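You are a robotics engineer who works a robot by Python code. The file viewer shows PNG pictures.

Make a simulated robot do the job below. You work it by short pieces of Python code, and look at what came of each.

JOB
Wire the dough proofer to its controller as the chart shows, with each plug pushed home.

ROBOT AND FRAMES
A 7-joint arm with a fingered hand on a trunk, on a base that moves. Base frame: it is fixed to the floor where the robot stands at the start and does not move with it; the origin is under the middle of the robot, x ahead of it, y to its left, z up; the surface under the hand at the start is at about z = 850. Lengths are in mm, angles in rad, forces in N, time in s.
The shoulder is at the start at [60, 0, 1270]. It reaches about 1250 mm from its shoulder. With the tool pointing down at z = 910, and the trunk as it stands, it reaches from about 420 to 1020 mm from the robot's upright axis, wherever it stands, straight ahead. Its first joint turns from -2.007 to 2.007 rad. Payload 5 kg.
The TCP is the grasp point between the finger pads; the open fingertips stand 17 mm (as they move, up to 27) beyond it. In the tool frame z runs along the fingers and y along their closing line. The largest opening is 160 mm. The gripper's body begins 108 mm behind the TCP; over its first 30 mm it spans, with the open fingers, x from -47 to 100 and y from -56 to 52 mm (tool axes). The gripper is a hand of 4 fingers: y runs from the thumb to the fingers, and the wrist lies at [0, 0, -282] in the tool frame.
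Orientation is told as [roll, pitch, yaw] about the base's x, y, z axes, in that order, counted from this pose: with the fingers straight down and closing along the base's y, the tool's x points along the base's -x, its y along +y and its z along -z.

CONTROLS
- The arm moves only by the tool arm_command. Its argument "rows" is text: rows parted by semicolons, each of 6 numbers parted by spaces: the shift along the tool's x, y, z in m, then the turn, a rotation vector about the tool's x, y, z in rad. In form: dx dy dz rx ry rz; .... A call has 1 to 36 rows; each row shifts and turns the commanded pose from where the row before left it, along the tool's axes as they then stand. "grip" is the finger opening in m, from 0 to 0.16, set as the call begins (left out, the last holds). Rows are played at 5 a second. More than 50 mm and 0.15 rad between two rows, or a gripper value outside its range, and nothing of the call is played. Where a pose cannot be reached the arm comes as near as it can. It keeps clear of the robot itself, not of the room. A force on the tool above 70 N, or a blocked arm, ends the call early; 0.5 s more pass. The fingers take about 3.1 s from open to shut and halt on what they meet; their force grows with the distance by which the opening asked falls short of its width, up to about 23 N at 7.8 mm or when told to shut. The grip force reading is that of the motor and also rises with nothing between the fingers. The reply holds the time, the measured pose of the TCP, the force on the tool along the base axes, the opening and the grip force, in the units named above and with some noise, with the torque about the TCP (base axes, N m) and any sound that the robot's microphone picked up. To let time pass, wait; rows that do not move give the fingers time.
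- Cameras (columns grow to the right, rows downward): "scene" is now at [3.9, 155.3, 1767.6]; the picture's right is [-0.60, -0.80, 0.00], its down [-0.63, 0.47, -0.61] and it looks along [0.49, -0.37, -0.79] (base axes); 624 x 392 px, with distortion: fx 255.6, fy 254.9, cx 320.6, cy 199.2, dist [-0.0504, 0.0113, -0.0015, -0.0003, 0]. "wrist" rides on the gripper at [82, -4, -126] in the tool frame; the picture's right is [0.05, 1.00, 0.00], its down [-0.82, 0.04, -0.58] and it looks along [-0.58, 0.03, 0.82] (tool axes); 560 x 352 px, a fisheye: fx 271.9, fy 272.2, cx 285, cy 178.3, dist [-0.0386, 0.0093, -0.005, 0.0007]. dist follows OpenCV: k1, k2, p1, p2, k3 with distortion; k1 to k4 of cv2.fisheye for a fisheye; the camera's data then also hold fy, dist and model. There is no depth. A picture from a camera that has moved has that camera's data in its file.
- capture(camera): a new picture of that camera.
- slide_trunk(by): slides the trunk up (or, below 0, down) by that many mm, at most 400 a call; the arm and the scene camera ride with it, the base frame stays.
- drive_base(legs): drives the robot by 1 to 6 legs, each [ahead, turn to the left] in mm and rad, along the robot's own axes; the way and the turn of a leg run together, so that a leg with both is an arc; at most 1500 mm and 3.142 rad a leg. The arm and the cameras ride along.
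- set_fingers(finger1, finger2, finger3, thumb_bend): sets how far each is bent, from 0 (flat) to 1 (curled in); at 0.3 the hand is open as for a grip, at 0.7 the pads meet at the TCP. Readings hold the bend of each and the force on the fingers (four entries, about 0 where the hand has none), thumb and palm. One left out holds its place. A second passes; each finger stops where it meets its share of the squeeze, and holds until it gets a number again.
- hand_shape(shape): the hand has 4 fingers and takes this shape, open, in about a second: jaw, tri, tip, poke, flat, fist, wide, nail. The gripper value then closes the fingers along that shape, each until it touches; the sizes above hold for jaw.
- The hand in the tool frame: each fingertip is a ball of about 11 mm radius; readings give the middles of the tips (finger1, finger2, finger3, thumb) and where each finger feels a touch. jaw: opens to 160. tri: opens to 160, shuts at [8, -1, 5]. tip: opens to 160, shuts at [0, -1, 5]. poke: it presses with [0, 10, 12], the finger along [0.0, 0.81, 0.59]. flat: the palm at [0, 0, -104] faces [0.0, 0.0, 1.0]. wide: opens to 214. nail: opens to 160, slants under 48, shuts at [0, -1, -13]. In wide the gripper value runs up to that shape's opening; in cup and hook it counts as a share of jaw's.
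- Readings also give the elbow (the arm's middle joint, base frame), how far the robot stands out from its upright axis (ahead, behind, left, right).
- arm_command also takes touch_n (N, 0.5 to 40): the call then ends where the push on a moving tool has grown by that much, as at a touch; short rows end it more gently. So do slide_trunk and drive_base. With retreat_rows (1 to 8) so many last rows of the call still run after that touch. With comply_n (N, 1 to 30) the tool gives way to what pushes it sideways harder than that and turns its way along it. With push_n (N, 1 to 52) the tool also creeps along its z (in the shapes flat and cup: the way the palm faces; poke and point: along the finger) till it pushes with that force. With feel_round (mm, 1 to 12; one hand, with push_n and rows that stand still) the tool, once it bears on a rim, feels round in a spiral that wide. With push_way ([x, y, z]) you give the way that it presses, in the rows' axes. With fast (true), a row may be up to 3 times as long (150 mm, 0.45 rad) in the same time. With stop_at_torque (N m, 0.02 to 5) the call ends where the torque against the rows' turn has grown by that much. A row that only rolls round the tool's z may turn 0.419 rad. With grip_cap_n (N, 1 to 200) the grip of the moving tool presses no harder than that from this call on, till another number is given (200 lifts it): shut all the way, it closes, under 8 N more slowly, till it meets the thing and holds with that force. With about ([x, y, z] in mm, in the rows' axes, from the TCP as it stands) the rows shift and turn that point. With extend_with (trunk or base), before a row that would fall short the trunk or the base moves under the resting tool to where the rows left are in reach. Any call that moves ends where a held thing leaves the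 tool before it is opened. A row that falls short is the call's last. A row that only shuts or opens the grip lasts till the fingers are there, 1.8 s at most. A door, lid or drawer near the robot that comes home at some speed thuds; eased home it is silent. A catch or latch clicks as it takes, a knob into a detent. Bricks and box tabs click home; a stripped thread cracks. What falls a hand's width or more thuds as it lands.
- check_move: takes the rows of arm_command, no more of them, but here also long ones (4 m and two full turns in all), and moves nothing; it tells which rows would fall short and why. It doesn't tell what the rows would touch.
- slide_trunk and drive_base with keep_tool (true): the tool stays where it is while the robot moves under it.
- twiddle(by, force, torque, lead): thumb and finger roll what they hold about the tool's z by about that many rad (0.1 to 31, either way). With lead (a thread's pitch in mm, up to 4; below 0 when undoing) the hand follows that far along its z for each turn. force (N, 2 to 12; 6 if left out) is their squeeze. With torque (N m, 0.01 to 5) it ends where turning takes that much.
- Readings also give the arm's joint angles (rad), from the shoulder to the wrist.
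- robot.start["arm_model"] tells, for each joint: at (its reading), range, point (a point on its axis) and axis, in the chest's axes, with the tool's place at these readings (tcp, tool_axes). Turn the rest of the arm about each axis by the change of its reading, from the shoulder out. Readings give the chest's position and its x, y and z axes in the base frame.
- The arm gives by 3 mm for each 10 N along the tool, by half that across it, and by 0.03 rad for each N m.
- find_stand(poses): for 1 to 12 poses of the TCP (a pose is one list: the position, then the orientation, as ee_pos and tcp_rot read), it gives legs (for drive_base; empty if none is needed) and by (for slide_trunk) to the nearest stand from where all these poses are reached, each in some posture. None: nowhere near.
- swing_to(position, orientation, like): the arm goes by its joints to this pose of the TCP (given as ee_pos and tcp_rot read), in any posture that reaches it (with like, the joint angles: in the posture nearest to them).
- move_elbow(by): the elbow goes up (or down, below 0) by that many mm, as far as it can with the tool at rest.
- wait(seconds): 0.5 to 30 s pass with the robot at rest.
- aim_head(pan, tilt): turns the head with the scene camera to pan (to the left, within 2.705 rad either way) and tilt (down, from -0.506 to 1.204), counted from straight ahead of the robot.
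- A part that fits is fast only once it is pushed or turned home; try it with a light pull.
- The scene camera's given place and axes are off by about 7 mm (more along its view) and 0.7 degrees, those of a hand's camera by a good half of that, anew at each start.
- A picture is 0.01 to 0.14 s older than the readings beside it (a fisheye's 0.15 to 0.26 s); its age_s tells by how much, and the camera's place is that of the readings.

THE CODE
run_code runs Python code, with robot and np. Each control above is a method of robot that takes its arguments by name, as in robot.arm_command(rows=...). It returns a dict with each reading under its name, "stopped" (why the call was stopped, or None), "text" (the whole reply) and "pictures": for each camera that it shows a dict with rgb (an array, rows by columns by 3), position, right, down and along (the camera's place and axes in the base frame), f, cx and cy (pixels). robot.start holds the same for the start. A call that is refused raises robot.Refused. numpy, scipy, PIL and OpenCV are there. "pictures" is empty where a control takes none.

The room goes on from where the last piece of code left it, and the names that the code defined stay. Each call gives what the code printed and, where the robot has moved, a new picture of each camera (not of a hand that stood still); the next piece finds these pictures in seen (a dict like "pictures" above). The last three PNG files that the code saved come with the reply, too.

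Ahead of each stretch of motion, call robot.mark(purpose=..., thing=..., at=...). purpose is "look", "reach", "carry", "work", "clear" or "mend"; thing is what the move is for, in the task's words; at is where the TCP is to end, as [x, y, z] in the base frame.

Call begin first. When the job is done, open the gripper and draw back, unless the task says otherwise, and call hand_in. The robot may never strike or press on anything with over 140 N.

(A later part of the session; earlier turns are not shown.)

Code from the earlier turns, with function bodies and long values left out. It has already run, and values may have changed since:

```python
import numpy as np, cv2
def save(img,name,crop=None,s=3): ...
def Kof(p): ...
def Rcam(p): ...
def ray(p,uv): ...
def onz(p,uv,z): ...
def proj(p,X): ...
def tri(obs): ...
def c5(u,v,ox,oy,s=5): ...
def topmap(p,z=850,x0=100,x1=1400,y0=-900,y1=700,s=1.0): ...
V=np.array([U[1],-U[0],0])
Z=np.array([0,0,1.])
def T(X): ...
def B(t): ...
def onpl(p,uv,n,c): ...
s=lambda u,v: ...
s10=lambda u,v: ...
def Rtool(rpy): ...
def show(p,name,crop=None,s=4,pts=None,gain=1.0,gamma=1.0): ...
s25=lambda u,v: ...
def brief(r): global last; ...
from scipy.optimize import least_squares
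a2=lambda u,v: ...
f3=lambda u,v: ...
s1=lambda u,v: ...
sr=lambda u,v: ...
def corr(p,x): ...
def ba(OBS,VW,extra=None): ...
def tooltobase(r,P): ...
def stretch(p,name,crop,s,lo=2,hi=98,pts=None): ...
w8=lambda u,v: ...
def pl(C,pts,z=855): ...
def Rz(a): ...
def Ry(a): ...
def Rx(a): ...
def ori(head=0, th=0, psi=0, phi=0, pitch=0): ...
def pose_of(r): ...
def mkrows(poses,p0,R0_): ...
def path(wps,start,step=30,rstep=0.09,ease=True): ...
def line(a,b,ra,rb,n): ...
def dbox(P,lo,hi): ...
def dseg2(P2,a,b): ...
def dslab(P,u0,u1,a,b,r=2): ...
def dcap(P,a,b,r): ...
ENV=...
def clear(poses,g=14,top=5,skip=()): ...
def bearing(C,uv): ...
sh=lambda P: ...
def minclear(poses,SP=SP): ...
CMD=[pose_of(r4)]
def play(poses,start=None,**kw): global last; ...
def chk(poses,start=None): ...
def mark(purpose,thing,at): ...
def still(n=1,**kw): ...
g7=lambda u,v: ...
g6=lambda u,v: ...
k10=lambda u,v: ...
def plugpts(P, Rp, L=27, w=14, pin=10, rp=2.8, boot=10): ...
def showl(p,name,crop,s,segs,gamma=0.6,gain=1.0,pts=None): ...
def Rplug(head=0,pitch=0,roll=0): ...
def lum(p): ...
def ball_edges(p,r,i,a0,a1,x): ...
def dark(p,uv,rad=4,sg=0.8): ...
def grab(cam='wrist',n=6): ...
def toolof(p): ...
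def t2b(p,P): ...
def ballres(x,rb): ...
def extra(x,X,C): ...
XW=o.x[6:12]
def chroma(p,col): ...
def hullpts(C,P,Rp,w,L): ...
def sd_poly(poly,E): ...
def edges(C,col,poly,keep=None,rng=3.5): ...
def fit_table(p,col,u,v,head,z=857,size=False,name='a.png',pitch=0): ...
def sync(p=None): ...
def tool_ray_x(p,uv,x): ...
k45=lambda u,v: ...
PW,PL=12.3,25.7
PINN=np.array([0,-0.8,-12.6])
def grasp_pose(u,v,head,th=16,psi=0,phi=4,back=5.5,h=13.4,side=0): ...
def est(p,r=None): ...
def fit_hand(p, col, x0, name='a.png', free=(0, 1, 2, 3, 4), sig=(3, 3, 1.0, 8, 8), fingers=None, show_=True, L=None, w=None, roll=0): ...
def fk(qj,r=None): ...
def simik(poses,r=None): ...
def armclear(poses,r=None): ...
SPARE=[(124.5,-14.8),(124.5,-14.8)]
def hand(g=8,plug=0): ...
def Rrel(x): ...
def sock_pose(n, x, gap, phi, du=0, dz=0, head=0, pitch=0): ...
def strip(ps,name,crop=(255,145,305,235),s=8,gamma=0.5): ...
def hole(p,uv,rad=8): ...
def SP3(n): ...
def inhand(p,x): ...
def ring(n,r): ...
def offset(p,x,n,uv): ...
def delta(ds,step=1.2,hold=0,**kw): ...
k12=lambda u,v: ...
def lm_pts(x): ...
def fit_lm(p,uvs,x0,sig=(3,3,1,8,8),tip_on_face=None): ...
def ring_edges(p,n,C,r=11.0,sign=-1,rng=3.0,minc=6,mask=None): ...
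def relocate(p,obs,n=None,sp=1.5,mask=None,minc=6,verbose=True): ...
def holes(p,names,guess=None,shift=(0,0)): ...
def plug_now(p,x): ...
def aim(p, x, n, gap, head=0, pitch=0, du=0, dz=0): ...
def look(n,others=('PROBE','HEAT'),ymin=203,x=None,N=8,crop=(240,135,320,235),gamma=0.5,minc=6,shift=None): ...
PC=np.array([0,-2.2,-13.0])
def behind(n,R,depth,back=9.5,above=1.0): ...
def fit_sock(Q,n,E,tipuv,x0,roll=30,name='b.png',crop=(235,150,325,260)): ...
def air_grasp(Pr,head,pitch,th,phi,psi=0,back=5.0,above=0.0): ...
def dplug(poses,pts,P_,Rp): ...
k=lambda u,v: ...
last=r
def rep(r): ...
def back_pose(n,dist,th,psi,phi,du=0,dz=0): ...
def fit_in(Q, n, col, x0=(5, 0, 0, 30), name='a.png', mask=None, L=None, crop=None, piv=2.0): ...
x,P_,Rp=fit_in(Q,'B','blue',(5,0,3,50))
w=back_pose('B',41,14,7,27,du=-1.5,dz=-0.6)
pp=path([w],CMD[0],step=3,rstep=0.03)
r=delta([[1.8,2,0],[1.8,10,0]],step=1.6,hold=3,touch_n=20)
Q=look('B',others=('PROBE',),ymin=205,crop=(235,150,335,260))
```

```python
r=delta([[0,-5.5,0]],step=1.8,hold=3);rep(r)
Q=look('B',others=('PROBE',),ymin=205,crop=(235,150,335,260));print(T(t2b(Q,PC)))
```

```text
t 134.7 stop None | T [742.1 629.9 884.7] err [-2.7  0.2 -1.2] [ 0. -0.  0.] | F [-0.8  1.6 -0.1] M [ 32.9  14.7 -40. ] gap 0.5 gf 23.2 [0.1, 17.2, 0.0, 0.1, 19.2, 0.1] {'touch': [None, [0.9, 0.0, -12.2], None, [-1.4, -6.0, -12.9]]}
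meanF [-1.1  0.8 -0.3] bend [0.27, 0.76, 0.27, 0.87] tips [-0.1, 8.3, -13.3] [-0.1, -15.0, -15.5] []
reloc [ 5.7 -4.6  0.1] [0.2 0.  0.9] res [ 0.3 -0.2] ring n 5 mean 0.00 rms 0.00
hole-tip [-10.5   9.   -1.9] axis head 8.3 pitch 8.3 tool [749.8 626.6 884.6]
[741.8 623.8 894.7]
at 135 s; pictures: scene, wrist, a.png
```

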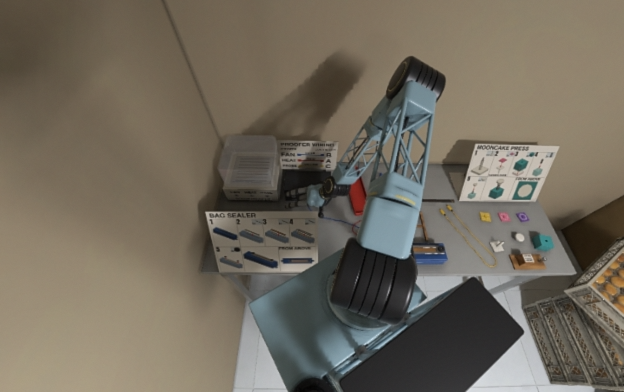

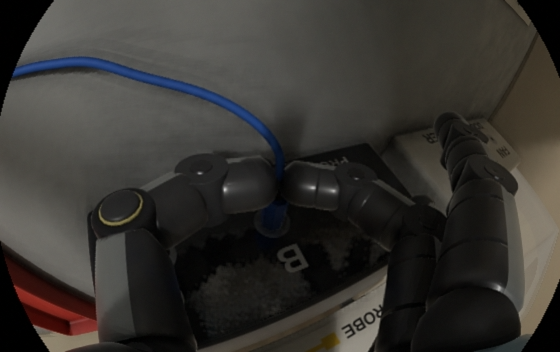

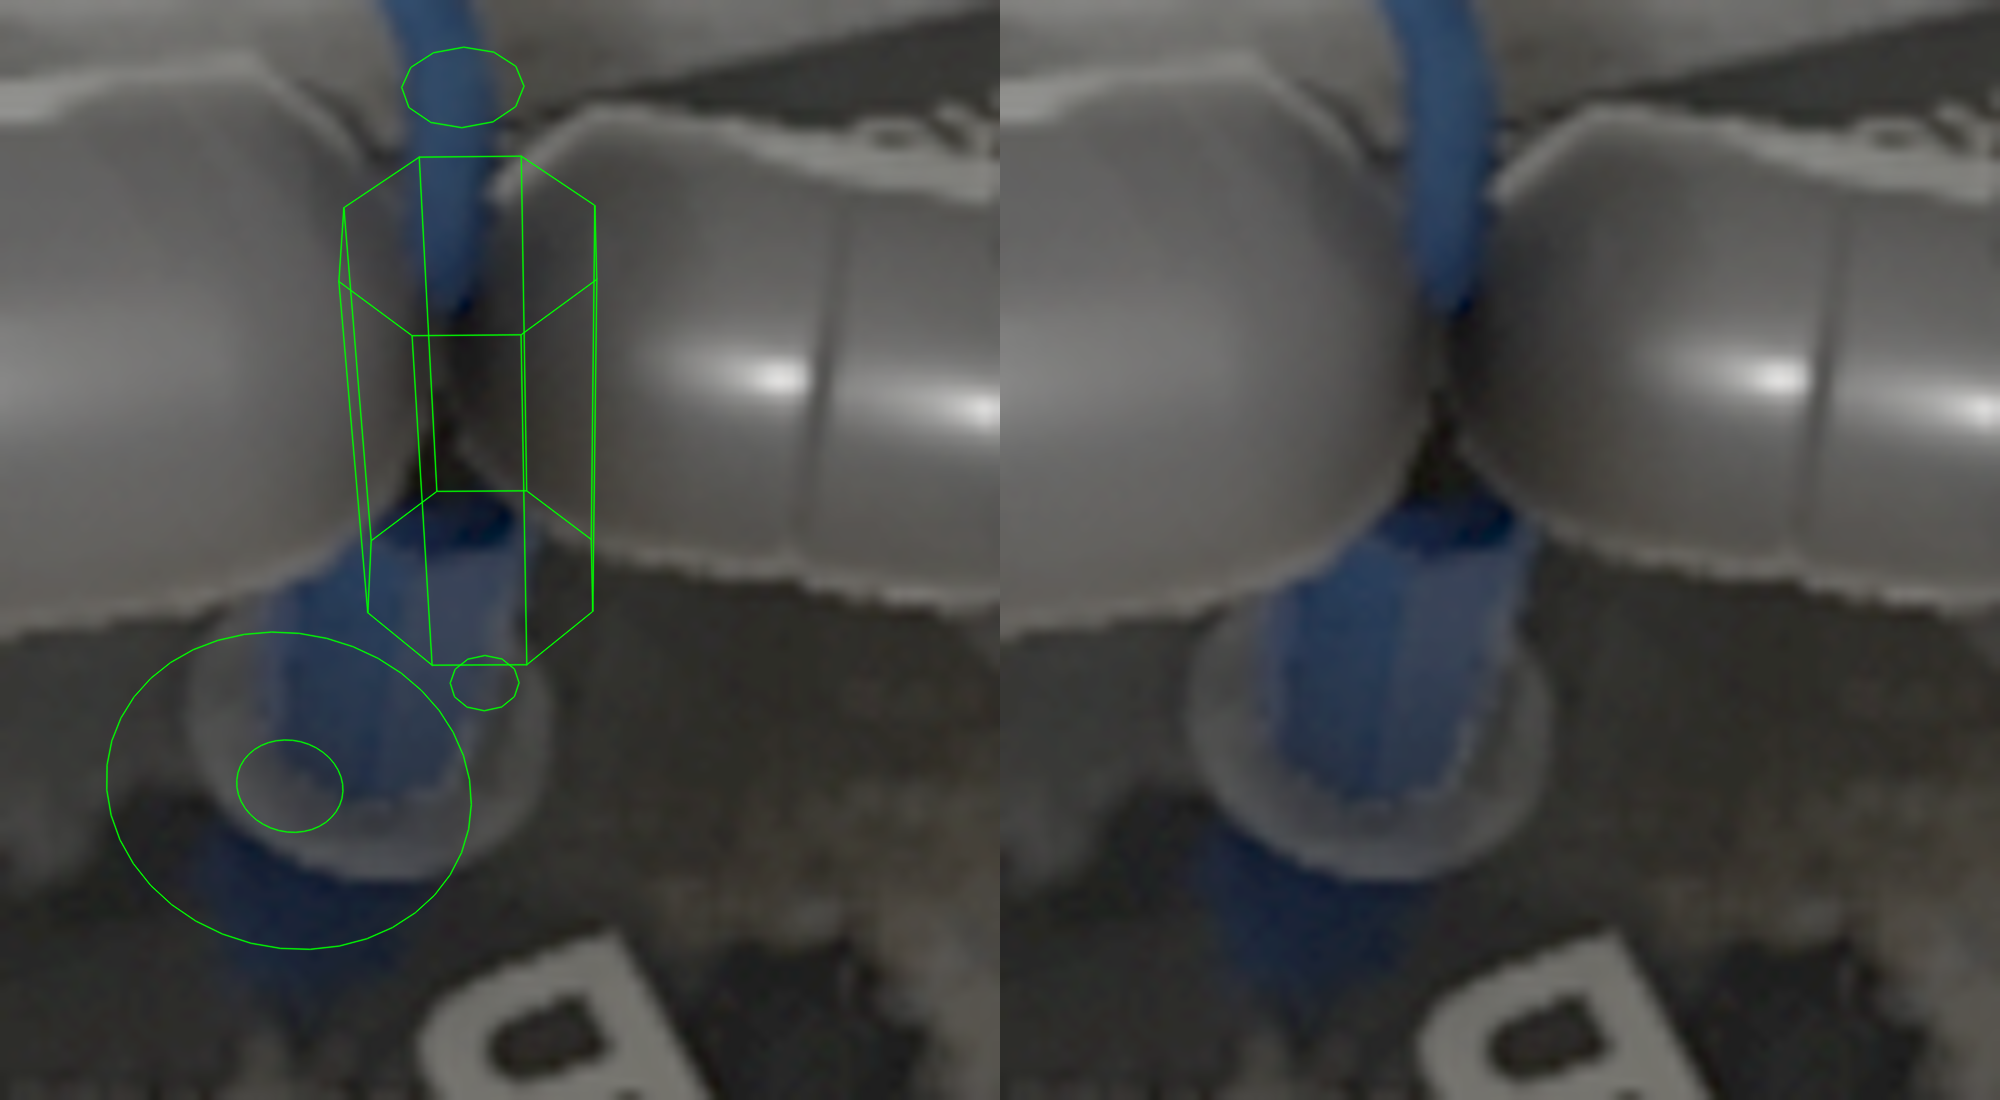

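```python
r=delta([[0,-1.8,0]],step=1.8,hold=3);rep(r)
p=grab('wrist',6);show(p,'a.png',(235,150,335,260),8,gamma=0.5)
ps=grab('scene',8); show(ps,'s.png',(300,140,520,290),7,gamma=0.8)
```

```text
t 135.8 stop None | T [743.2 630.8 884.4] err [-1.7  2.9 -1.5] [ 0. -0.  0.] | F [-0.4  7.2  0.4] M [ 61.4 -15.2  30. ] gap 0.0 gf 22.3 [0.0, 16.6, 0.1, 0.0, 18.0, 0.0] {'touch': [None, [0.5, 1.4, -12.6], None, [-2.2, -6.1, -13.1]]}
meanF [-0.   6.6  0.3] bend [0.27, 0.76, 0.27, 0.87] tips [-0.1, 8.3, -13.3] [0.6, -16.0, -13.2] []
at 136 s; pictures: scene, wrist, a.png, s.png
```

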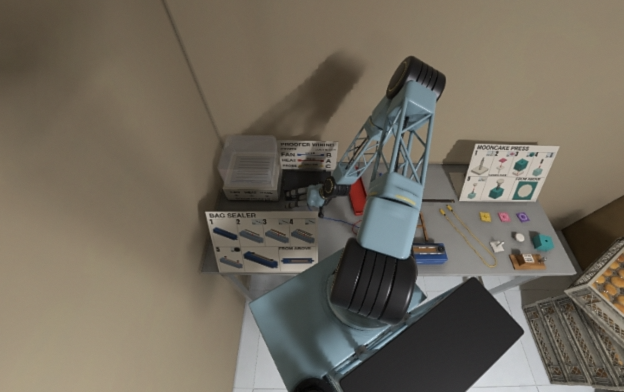

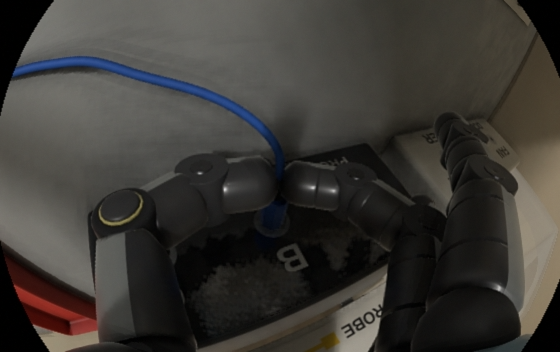

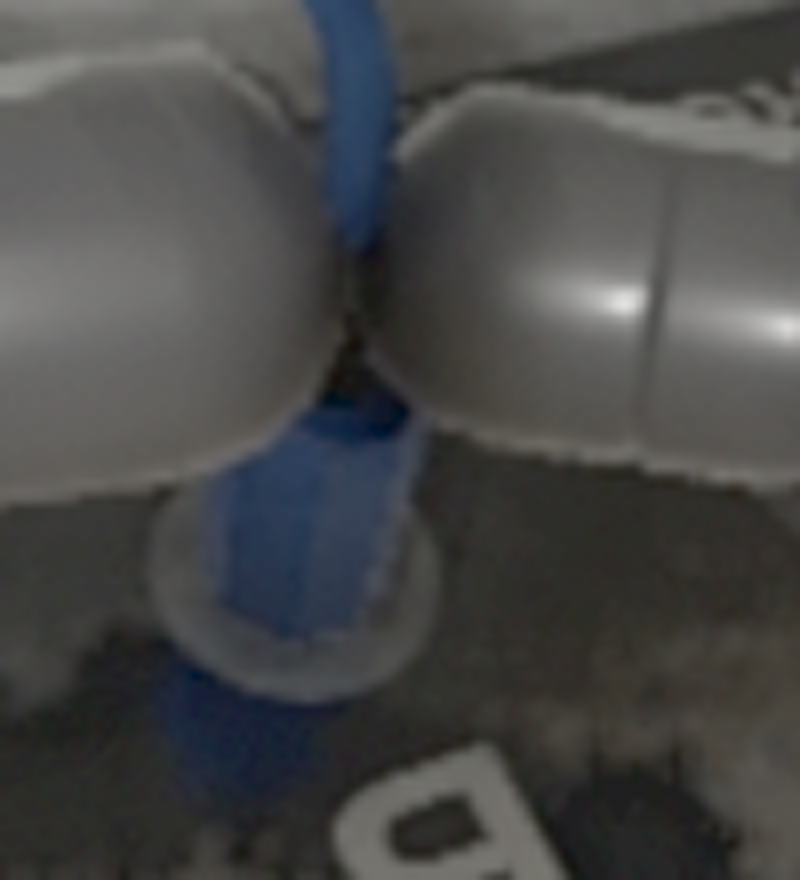

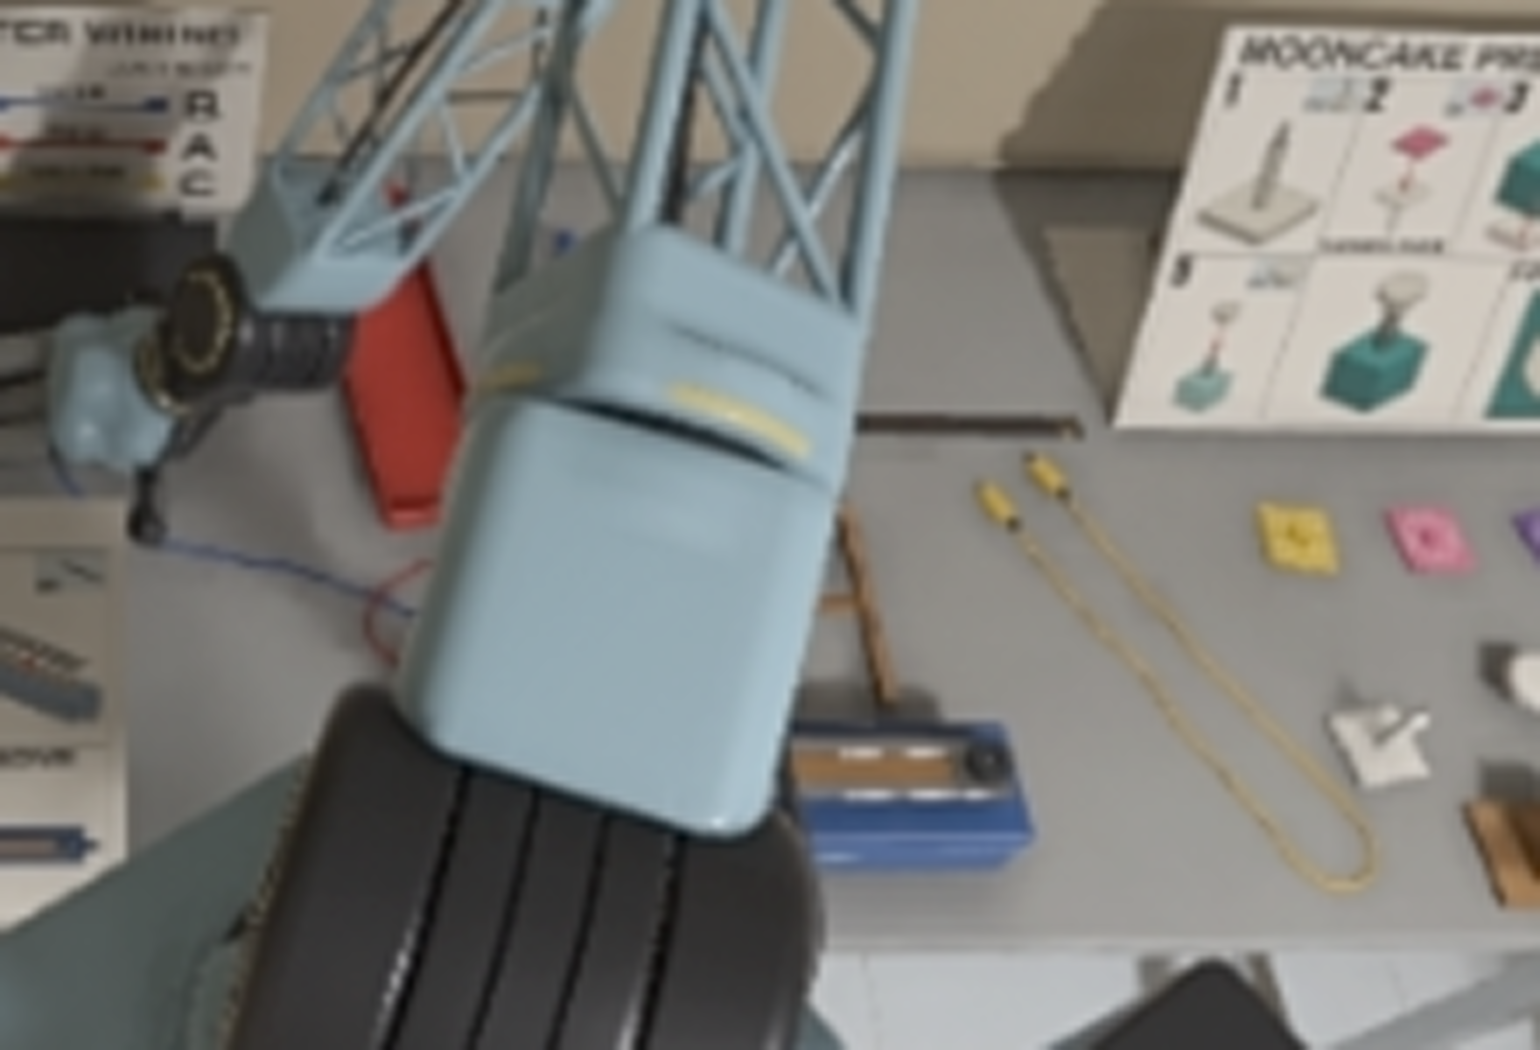

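```python
SPARE[:]=[(124,-14),(124,-14)]
p=grab('wrist',2);q0,R0_=CMD[0];print(T(q0),T(toolof(p)[0]))
g=grasp_pose(265.8,731.7,-35,th=6,psi=0,phi=4,back=4,h=12)
hov=(g[0]+75*Z,g[1])
w1=(q0+2.5*V,R0_)
w2=(q0+2.5*V-32*R0_[:,2]-4*V,R0_)
w3=(B([640,605,985]),ori(-5,12,0,14))
w4=(B([420,660,985]),ori(-25,8,0,6))
pp=path([w2,w3,w4,hov],w1,step=32,rstep=0.09)
print(len(pp),clear(pp,22,7));print(armclear(pp));chk(pp,w1)
print(PINN)
```

```text
[744.8 627.9 885.9] [744.3 630.9 884.5]
20 ['th/ctrl 22@0', 'f3/ctrl 23@0', 'th/table 25@0', 'palm/ctrl 32@0', 'f2/ctrl 32@0', 'f3/prf 38@0', 'f2/table 53@0']
([('lever', (52, 6)), ('card', (67, 0)), ('chart', (159, 0))], [1.15, 1.14, 0.12, 1.65, -0.2, 0.25, -1.31], array([ 327.9,  504.1, 1618.9]))
every row is in reach
fingertips at the last pose, as now bent (base frame): [[840.0, -107.0, 924.0], [770.0, -167.0, 939.0], [863.0, -162.0, 931.0], [749.0, -176.0, 938.0]]
[  0.   -0.8 -12.6]
at 136 s; pictures: scene, wrist
```

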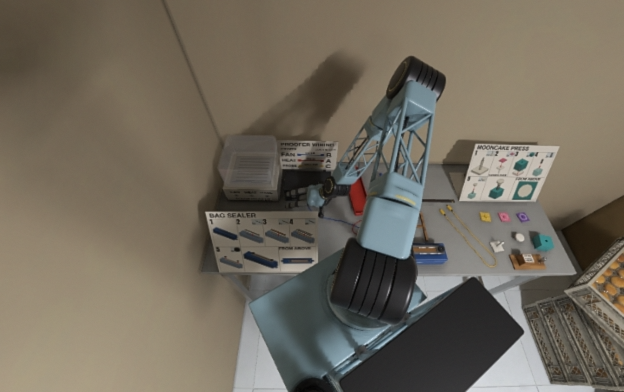

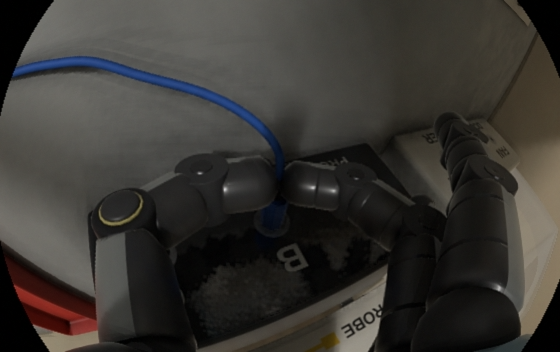

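```python
mark('clear','blue plug in socket B',T(w2[0]))
r=play([w1]*4+pp[:2],grip=0.023)
mark('reach','red plug',T(g[0]))
r=play(pp[2:]+[pp[-1]]*2);rep(r)
p=grab('wrist',8);show(p,'w.png',None,3,gamma=0.7)
ps=grab('scene',8); show(ps,'s.png',(200,130,460,290),6,gamma=0.8)
```

```text
t 137.5 stop None | T [729.6 619.8 911.5] err [-0.6  1.  -1.3] [-0.1 -0.1  0.1] | F [ 0.4 -1.1  0.3] M [-21.4 -33.8 -20. ] gap 23.1 gf 0.0 [0.0, 0.1, 0.0, 0.0, 0.0, 0.0] {}
t 141.9 stop None | T [264.  739.5 923.9] err [-0.3  2.8 -1.5] [0.1 0.1 0.5] | F [ 0.1  0.3 -0.5] M [-30.7   7.6 -20. ] gap 23.0 gf 0.1 [0.1, 0.1, 0.0, 0.0, 0.0, 0.0] {}
meanF [-0.3 -0.2 -0.4] bend [0.01, 0.7, 0.01, 0.54] tips [0.0, 21.5, -12.2] [-0.1, -24.6, -14.4] []
at 142 s; pictures: scene, wrist, w.png, s.png
```

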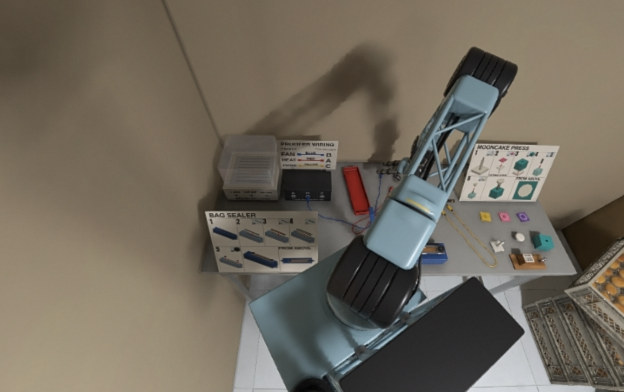

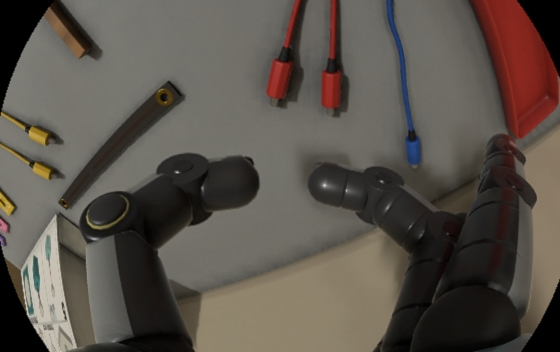

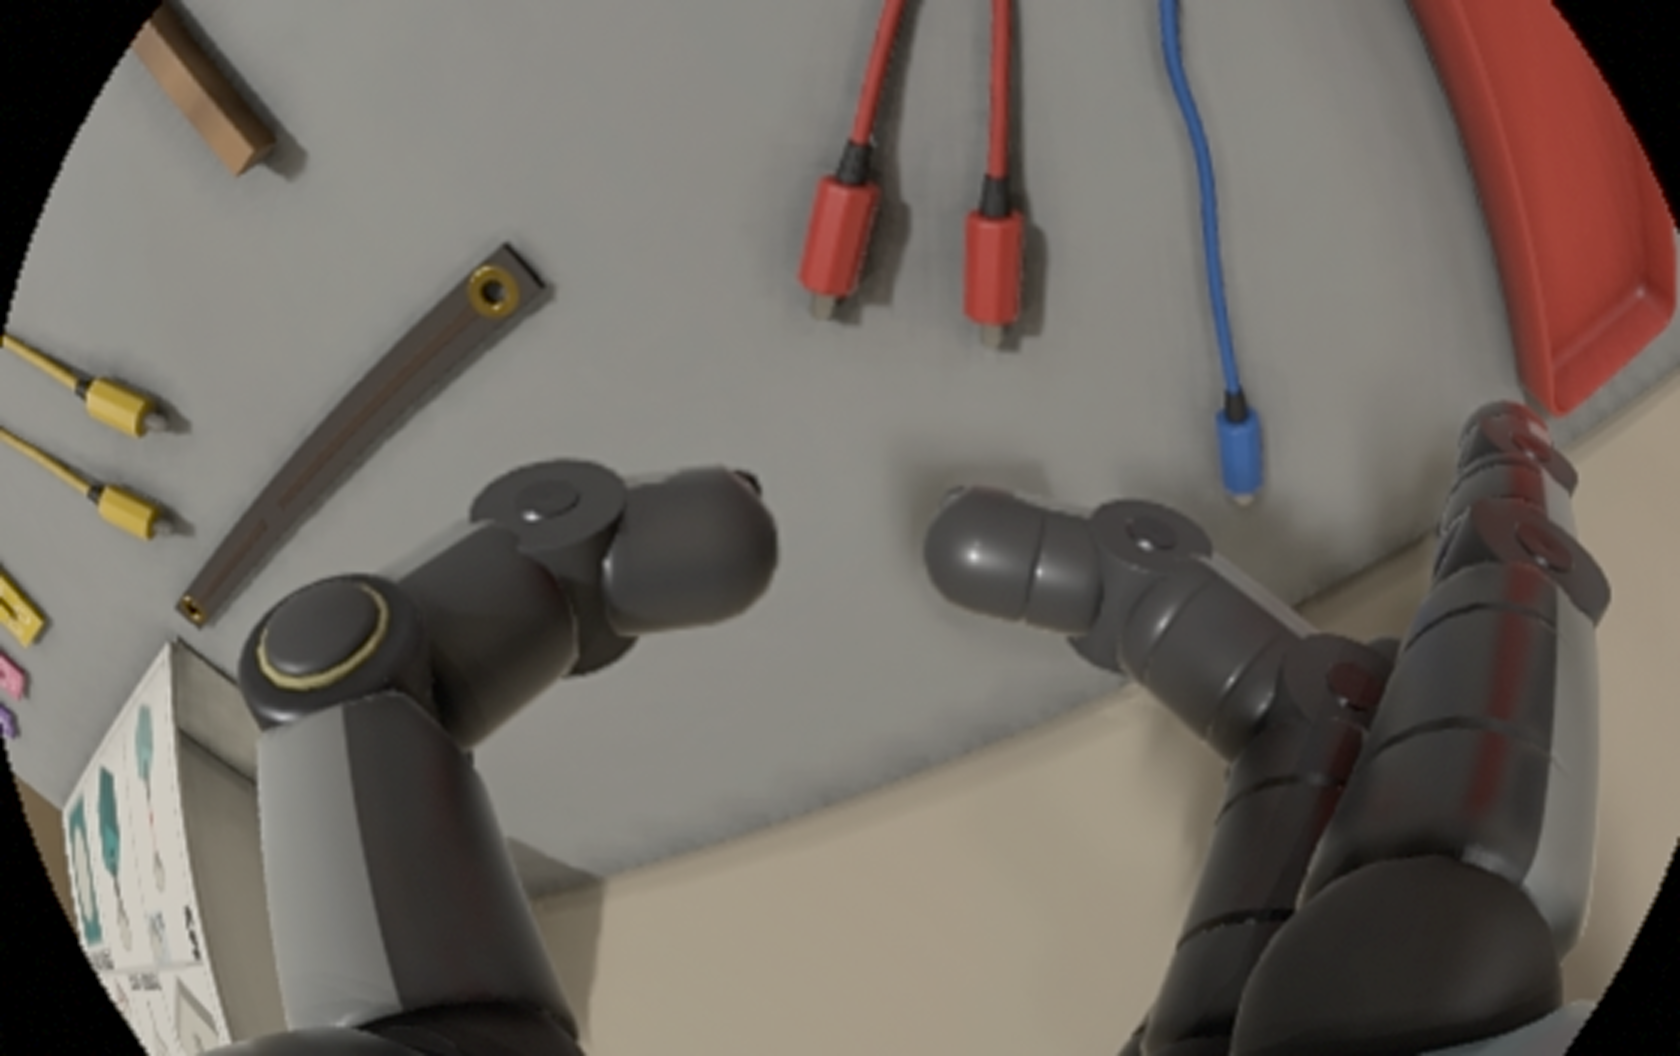

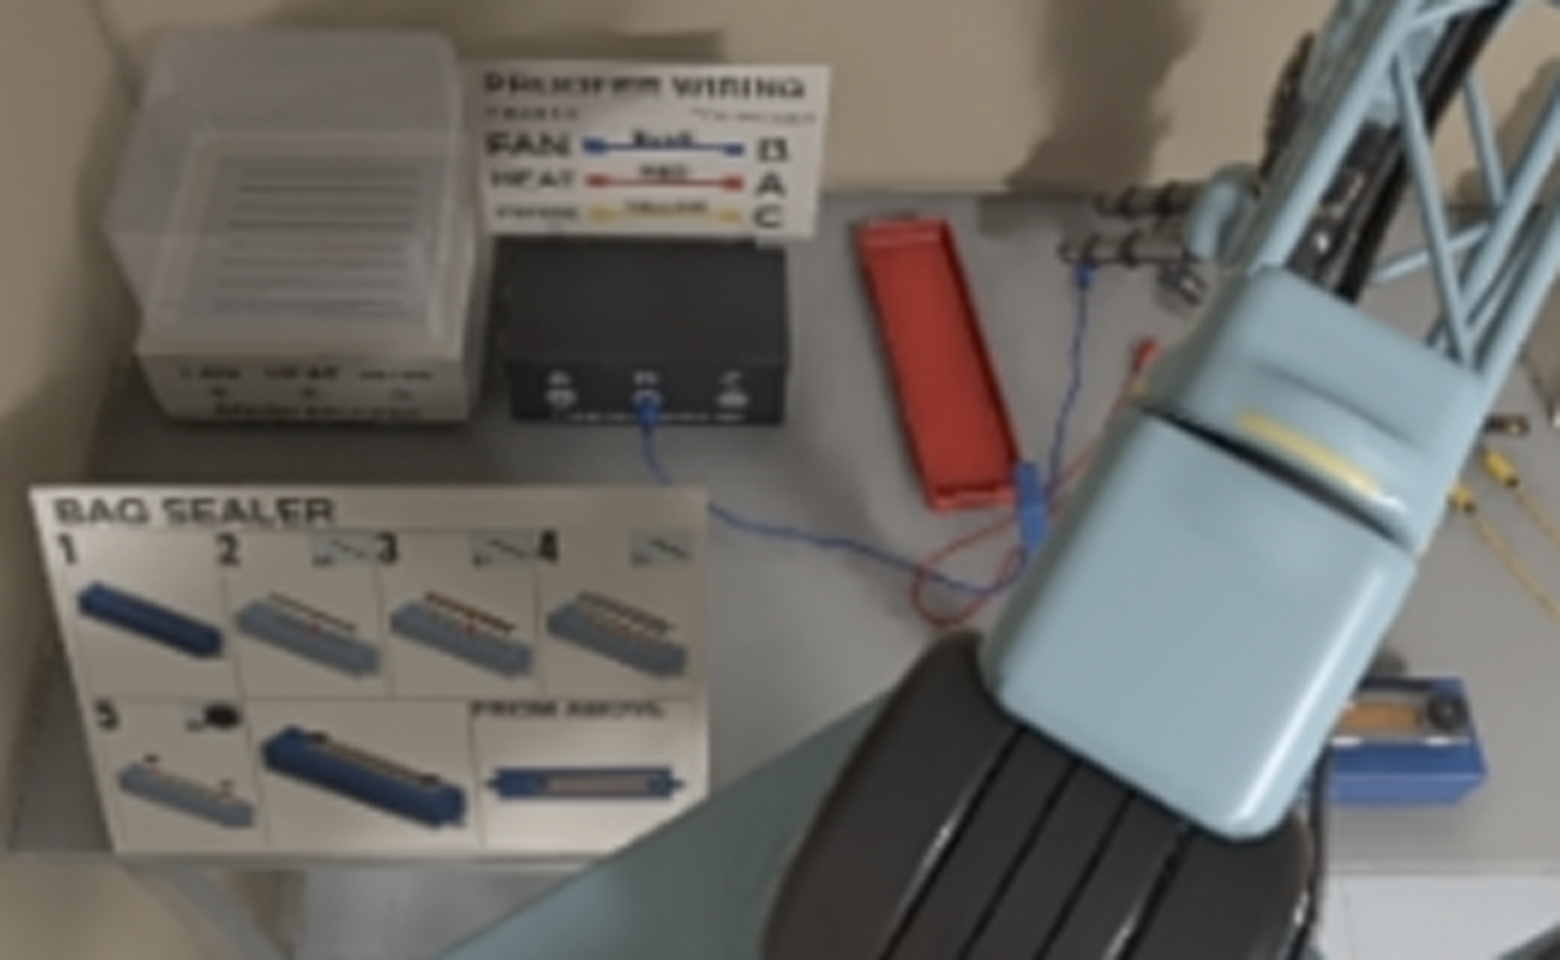

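```python
C=corr(p,XW)
for nm,uv in (('r2',(280,79)),('r1',(331,89)),('b2',(413,151))): print(nm,T(onz(C,np.array(uv,float),857)))
c=T(onz(C,np.array((280,79.)),857));xr2=fit_table(p,'red',c[0],c[1],-40,name='a.png')
c=T(onz(C,np.array((331,89.)),857));xr1=fit_table(p,'red',c[0],c[1],-28,name='b.png')
c=T(onz(C,np.array((413,151.)),857));xb2=fit_table(p,'blue',c[0],c[1],-8,name='c.png')
for uv in ((390,2),(396,35),(402,60),(405,100),(411,130)): print('bluecable',T(onz(C,np.array(uv,float),853)))
for uv in ((333,2),(332,55),(299,2),(287,46)): print('redcable',T(onz(C,np.array(uv,float),853)))
for uv in ((472,2),(490,55),(505,105),(520,137),(555,108)): print('tray rim',T(onz(C,np.array(uv,float),877)))
print(T(toolof(p)[0]),T(last['ee_pos']))
```

```text
r2 [279.2 717.9 857. ]
r1 [306.3 743.9 857. ]
b2 [348.8 837.  857. ]
fit [287.24, 707.54, -44.31, 12.3, 25.7] n 37 rms 0.33
fit [311.87, 732.59, -28.92, 12.3, 25.7] n 39 rms 0.38
fit [351.33, 822.24, -9.81, 12.3, 25.7] n 40 rms 0.38
bluecable [376.  705.1 853. ]
bluecable [369.7 730.  853. ]
bluecable [366.7 750.7 853. ]
bluecable [357.3 784.8 853. ]
bluecable [353.9 816.5 853. ]
redcable [338.4 688.4 853. ]
redcable [319.2 722.4 853. ]
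redcable [318.7 677.7 853. ]
redcable [295.6 700.7 853. ]
tray rim [431.  718.8 877. ]
tray rim [437.4 765.1 877. ]
tray rim [450.2 820.7 877. ]
tray rim [475.2 874.4 877. ]
tray rim [544.6 866.  877. ]
[265.5 738.4 924.3] [264.  739.5 923.9]
at 142 s; pictures: a.png, b.png, c.png
```

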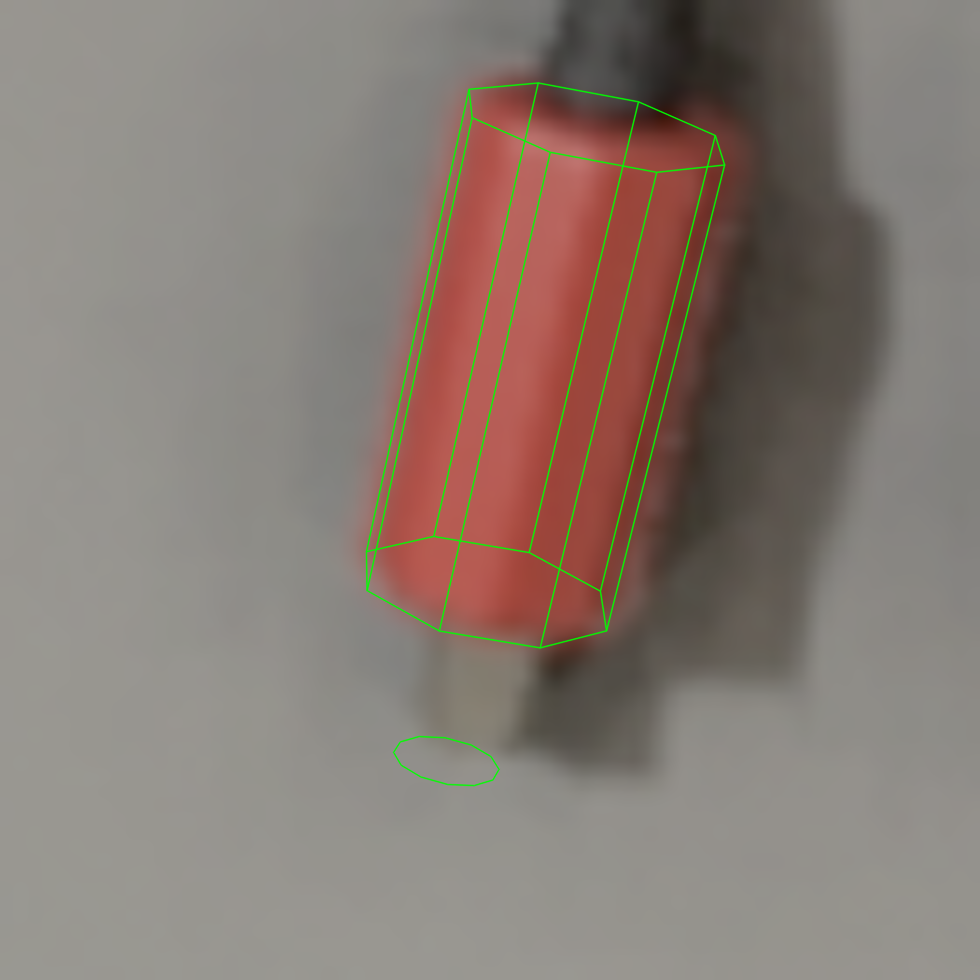

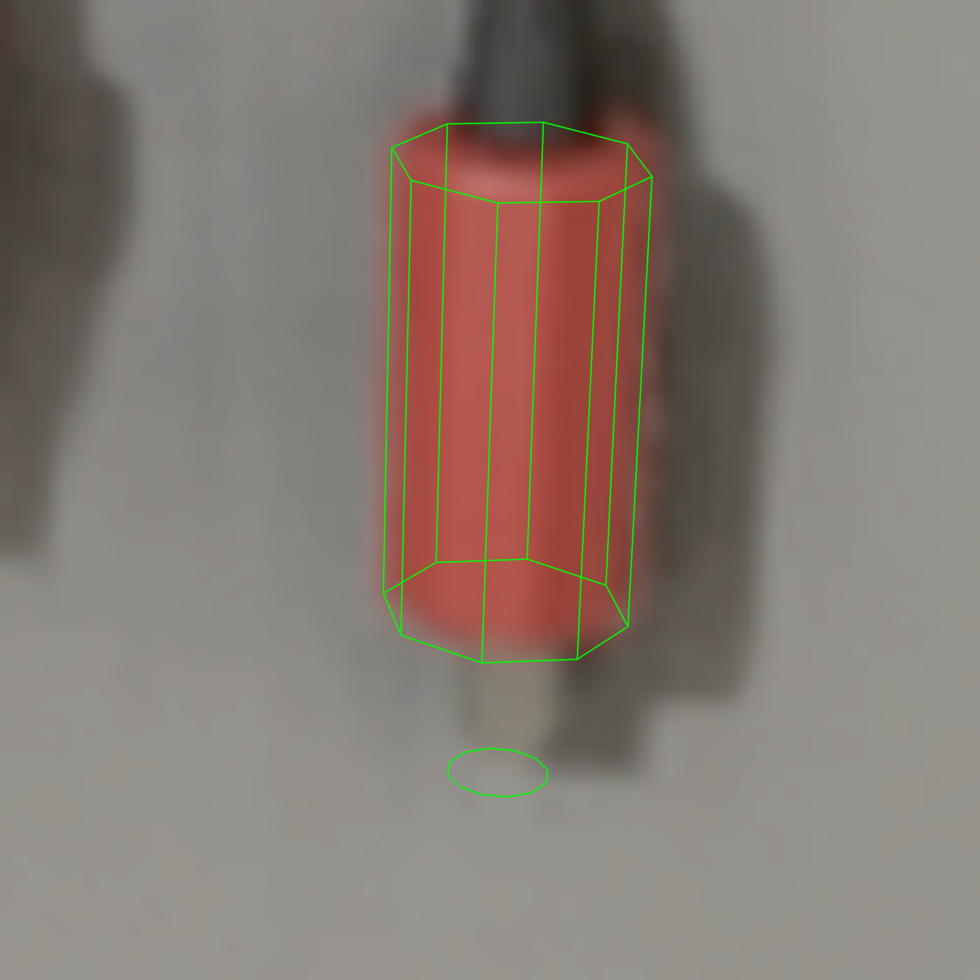

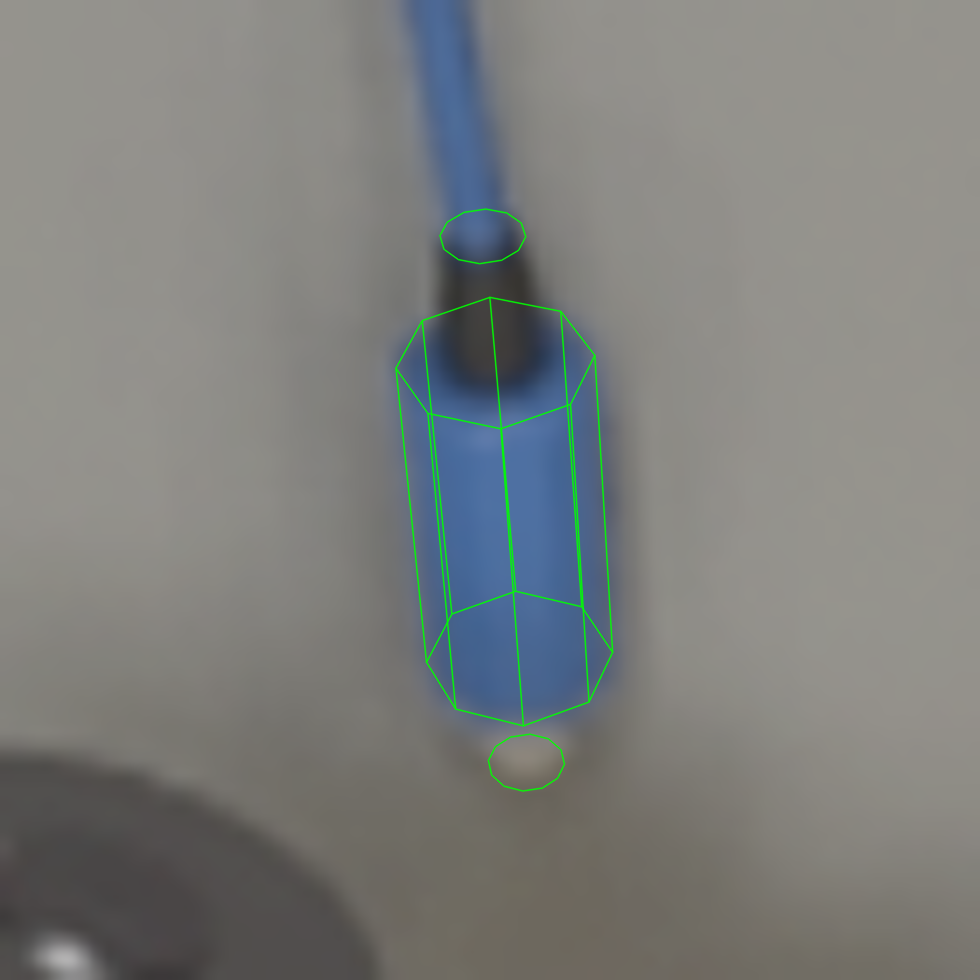

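```python
def dseg(P,a,b):
    d=b-a;t=np.clip((P-a)@d/(d@d),0,1);return np.linalg.norm(P-a-t[:,None]*d,axis=1)
def plugenv(x):
    f=T(Rplug(x[2])[:,0]);a=np.array([x[0],x[1],857.])
    return lambda P:np.minimum(np.minimum(dseg(P,a+3*f,a+(PL-3)*f)-6.6,dseg(P,a-10*f,a+(PL+8)*f)-3.2),dseg(P,a-10*f-[0,0,1],a-30*f-[0,0,4])-2.3)
ENV['r1']=plugenv(xr1);ENV['b2']=plugenv(xb2)
for uv in ((80,57),(91,48),(48,12)): print('wood',T(onz(C,np.array(uv,float),866)))
for uv in ((169,82),(183,97)): print('strip',T(onz(C,np.array(uv,float),853)))
f=T(Rplug(xr2[2])[:,0]);l=T(Rplug(xr2[2])[:,1])
for h in (17,19,21):
    print('h',h,clear([grasp_pose(xr2[0],xr2[1],xr2[2],6,0,4,10,h)],16,4))
for s,b in ((0,0),(20,0),(26,0),(30,0),(20,12),(15,20),(24,10)):
    c=xr2[:2]-s*l[:2]-b*f[:2]
    print(s,b,clear([grasp_pose(c[0],c[1],xr2[2],6,0,4,4,12)],19,6))
```

```text
wood [176.7 605.9 866. ]
wood [189.3 609.  866. ]
wood [179.7 553.6 866. ]
strip [211.8 672.6 853. ]
strip [212.2 688.8 853. ]
h 17 ['f2/r1 1@0', 'th/table 5@0', 'f2/table 7@0', 'f3/b2 7@0']
h 19 ['f2/r1 2@0', 'th/table 7@0', 'f3/b2 9@0', 'f2/table 9@0']
h 21 ['f2/r1 4@0', 'th/table 9@0', 'f3/b2 11@0', 'f2/table 11@0']
0 0 ['f2/r1 -5@0', 'th/table -0@0', 'f2/table 2@0', 'f3/b2 3@0', 'f1/table 8@0', 'f3/table 14@0']
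20 0 ['th/table -0@0', 'f2/table 2@0', 'f2/r1 3@0', 'f1/table 8@0', 'f3/b2 11@0', 'f3/table 14@0']
26 0 ['th/table -0@0', 'f2/table 2@0', 'f2/r1 7@0', 'f1/table 8@0', 'f3/table 14@0', 'f3/b2 15@0']
30 0 ['th/table -0@0', 'f2/table 2@0', 'f1/table 8@0', 'f2/r1 10@0', 'f3/table 14@0', 'f3/b2 18@0']
20 12 ['th/table -0@0', 'f2/table 2@0', 'f2/r1 4@0', 'f1/table 8@0', 'f3/b2 11@0', 'f3/table 14@0']
15 20 ['th/table -0@0', 'f2/table 2@0', 'f2/r1 4@0', 'f1/table 8@0', 'f3/b2 9@0', 'f3/table 14@0']
24 10 ['th/table -0@0', 'f2/table 2@0', 'f2/r1 7@0', 'f1/table 8@0', 'f3/b2 13@0', 'f3/table 14@0']
at 142 s; pictures: none, as the robot has not moved
```

```python
CMD[0]=toolof(p)
g1=grasp_pose(xr2[0],xr2[1],xr2[2],6,0,3,9,17.5)
mark('reach','red plug',T(g1[0]))
pp=path([(g1[0]+22*Z,g1[1]),(g1[0]+6*Z,g1[1])],CMD[0],step=16,rstep=0.06)
r=play(pp,grip=0.019)
r=play(path([g1],CMD[0],step=3,ease=False)+[g1]*2,touch_n=2.5);rep(r)
p=grab('wrist',8);x=fit_table(p,'red',xr2[0],xr2[1],xr2[2],name='a.png');show(p,'w.png',(180,100,420,280),6,gamma=0.7)
print(T(t2b(p,PINN)),T(g1[0]+g1[1]@PINN))
```

```text
t 143.7 stop None | T [280.5 717.5 863. ] err [-1.1  2.   1.2] [-0.1 -0.1  0.2] | F [-0.2  0.5  0.2] M [-21.4 -33.8  30. ] gap 19.1 gf 0.1 [0.0, 0.0, 0.1, 0.1, 0.0, 0.1] {}
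t 145.2 stop None | T [279.7 716.5 856.9] err [-1.8  1.1  1.1] [-0.1 -0.1  0.2] | F [-0.1 -0.1  0.3] M [ 14.7 -32.9 -20. ] gap 19.1 gf 0.1 [0.0, 0.0, 0.0, 0.1, 0.1, 0.1] {}
meanF [ 0.3 -0.3  0. ] bend [0.02, 0.71, 0.02, 0.56] tips [-0.5, 19.6, -11.6] [0.5, -21.7, -13.9] []
fit [286.57, 705.74, -42.82, 12.29, 25.7] n 73 rms 0.60
[280.5 712.9 869.2] [281.4 713.5 868.3]
at 145 s; pictures: scene, wrist, a.png, w.png
```

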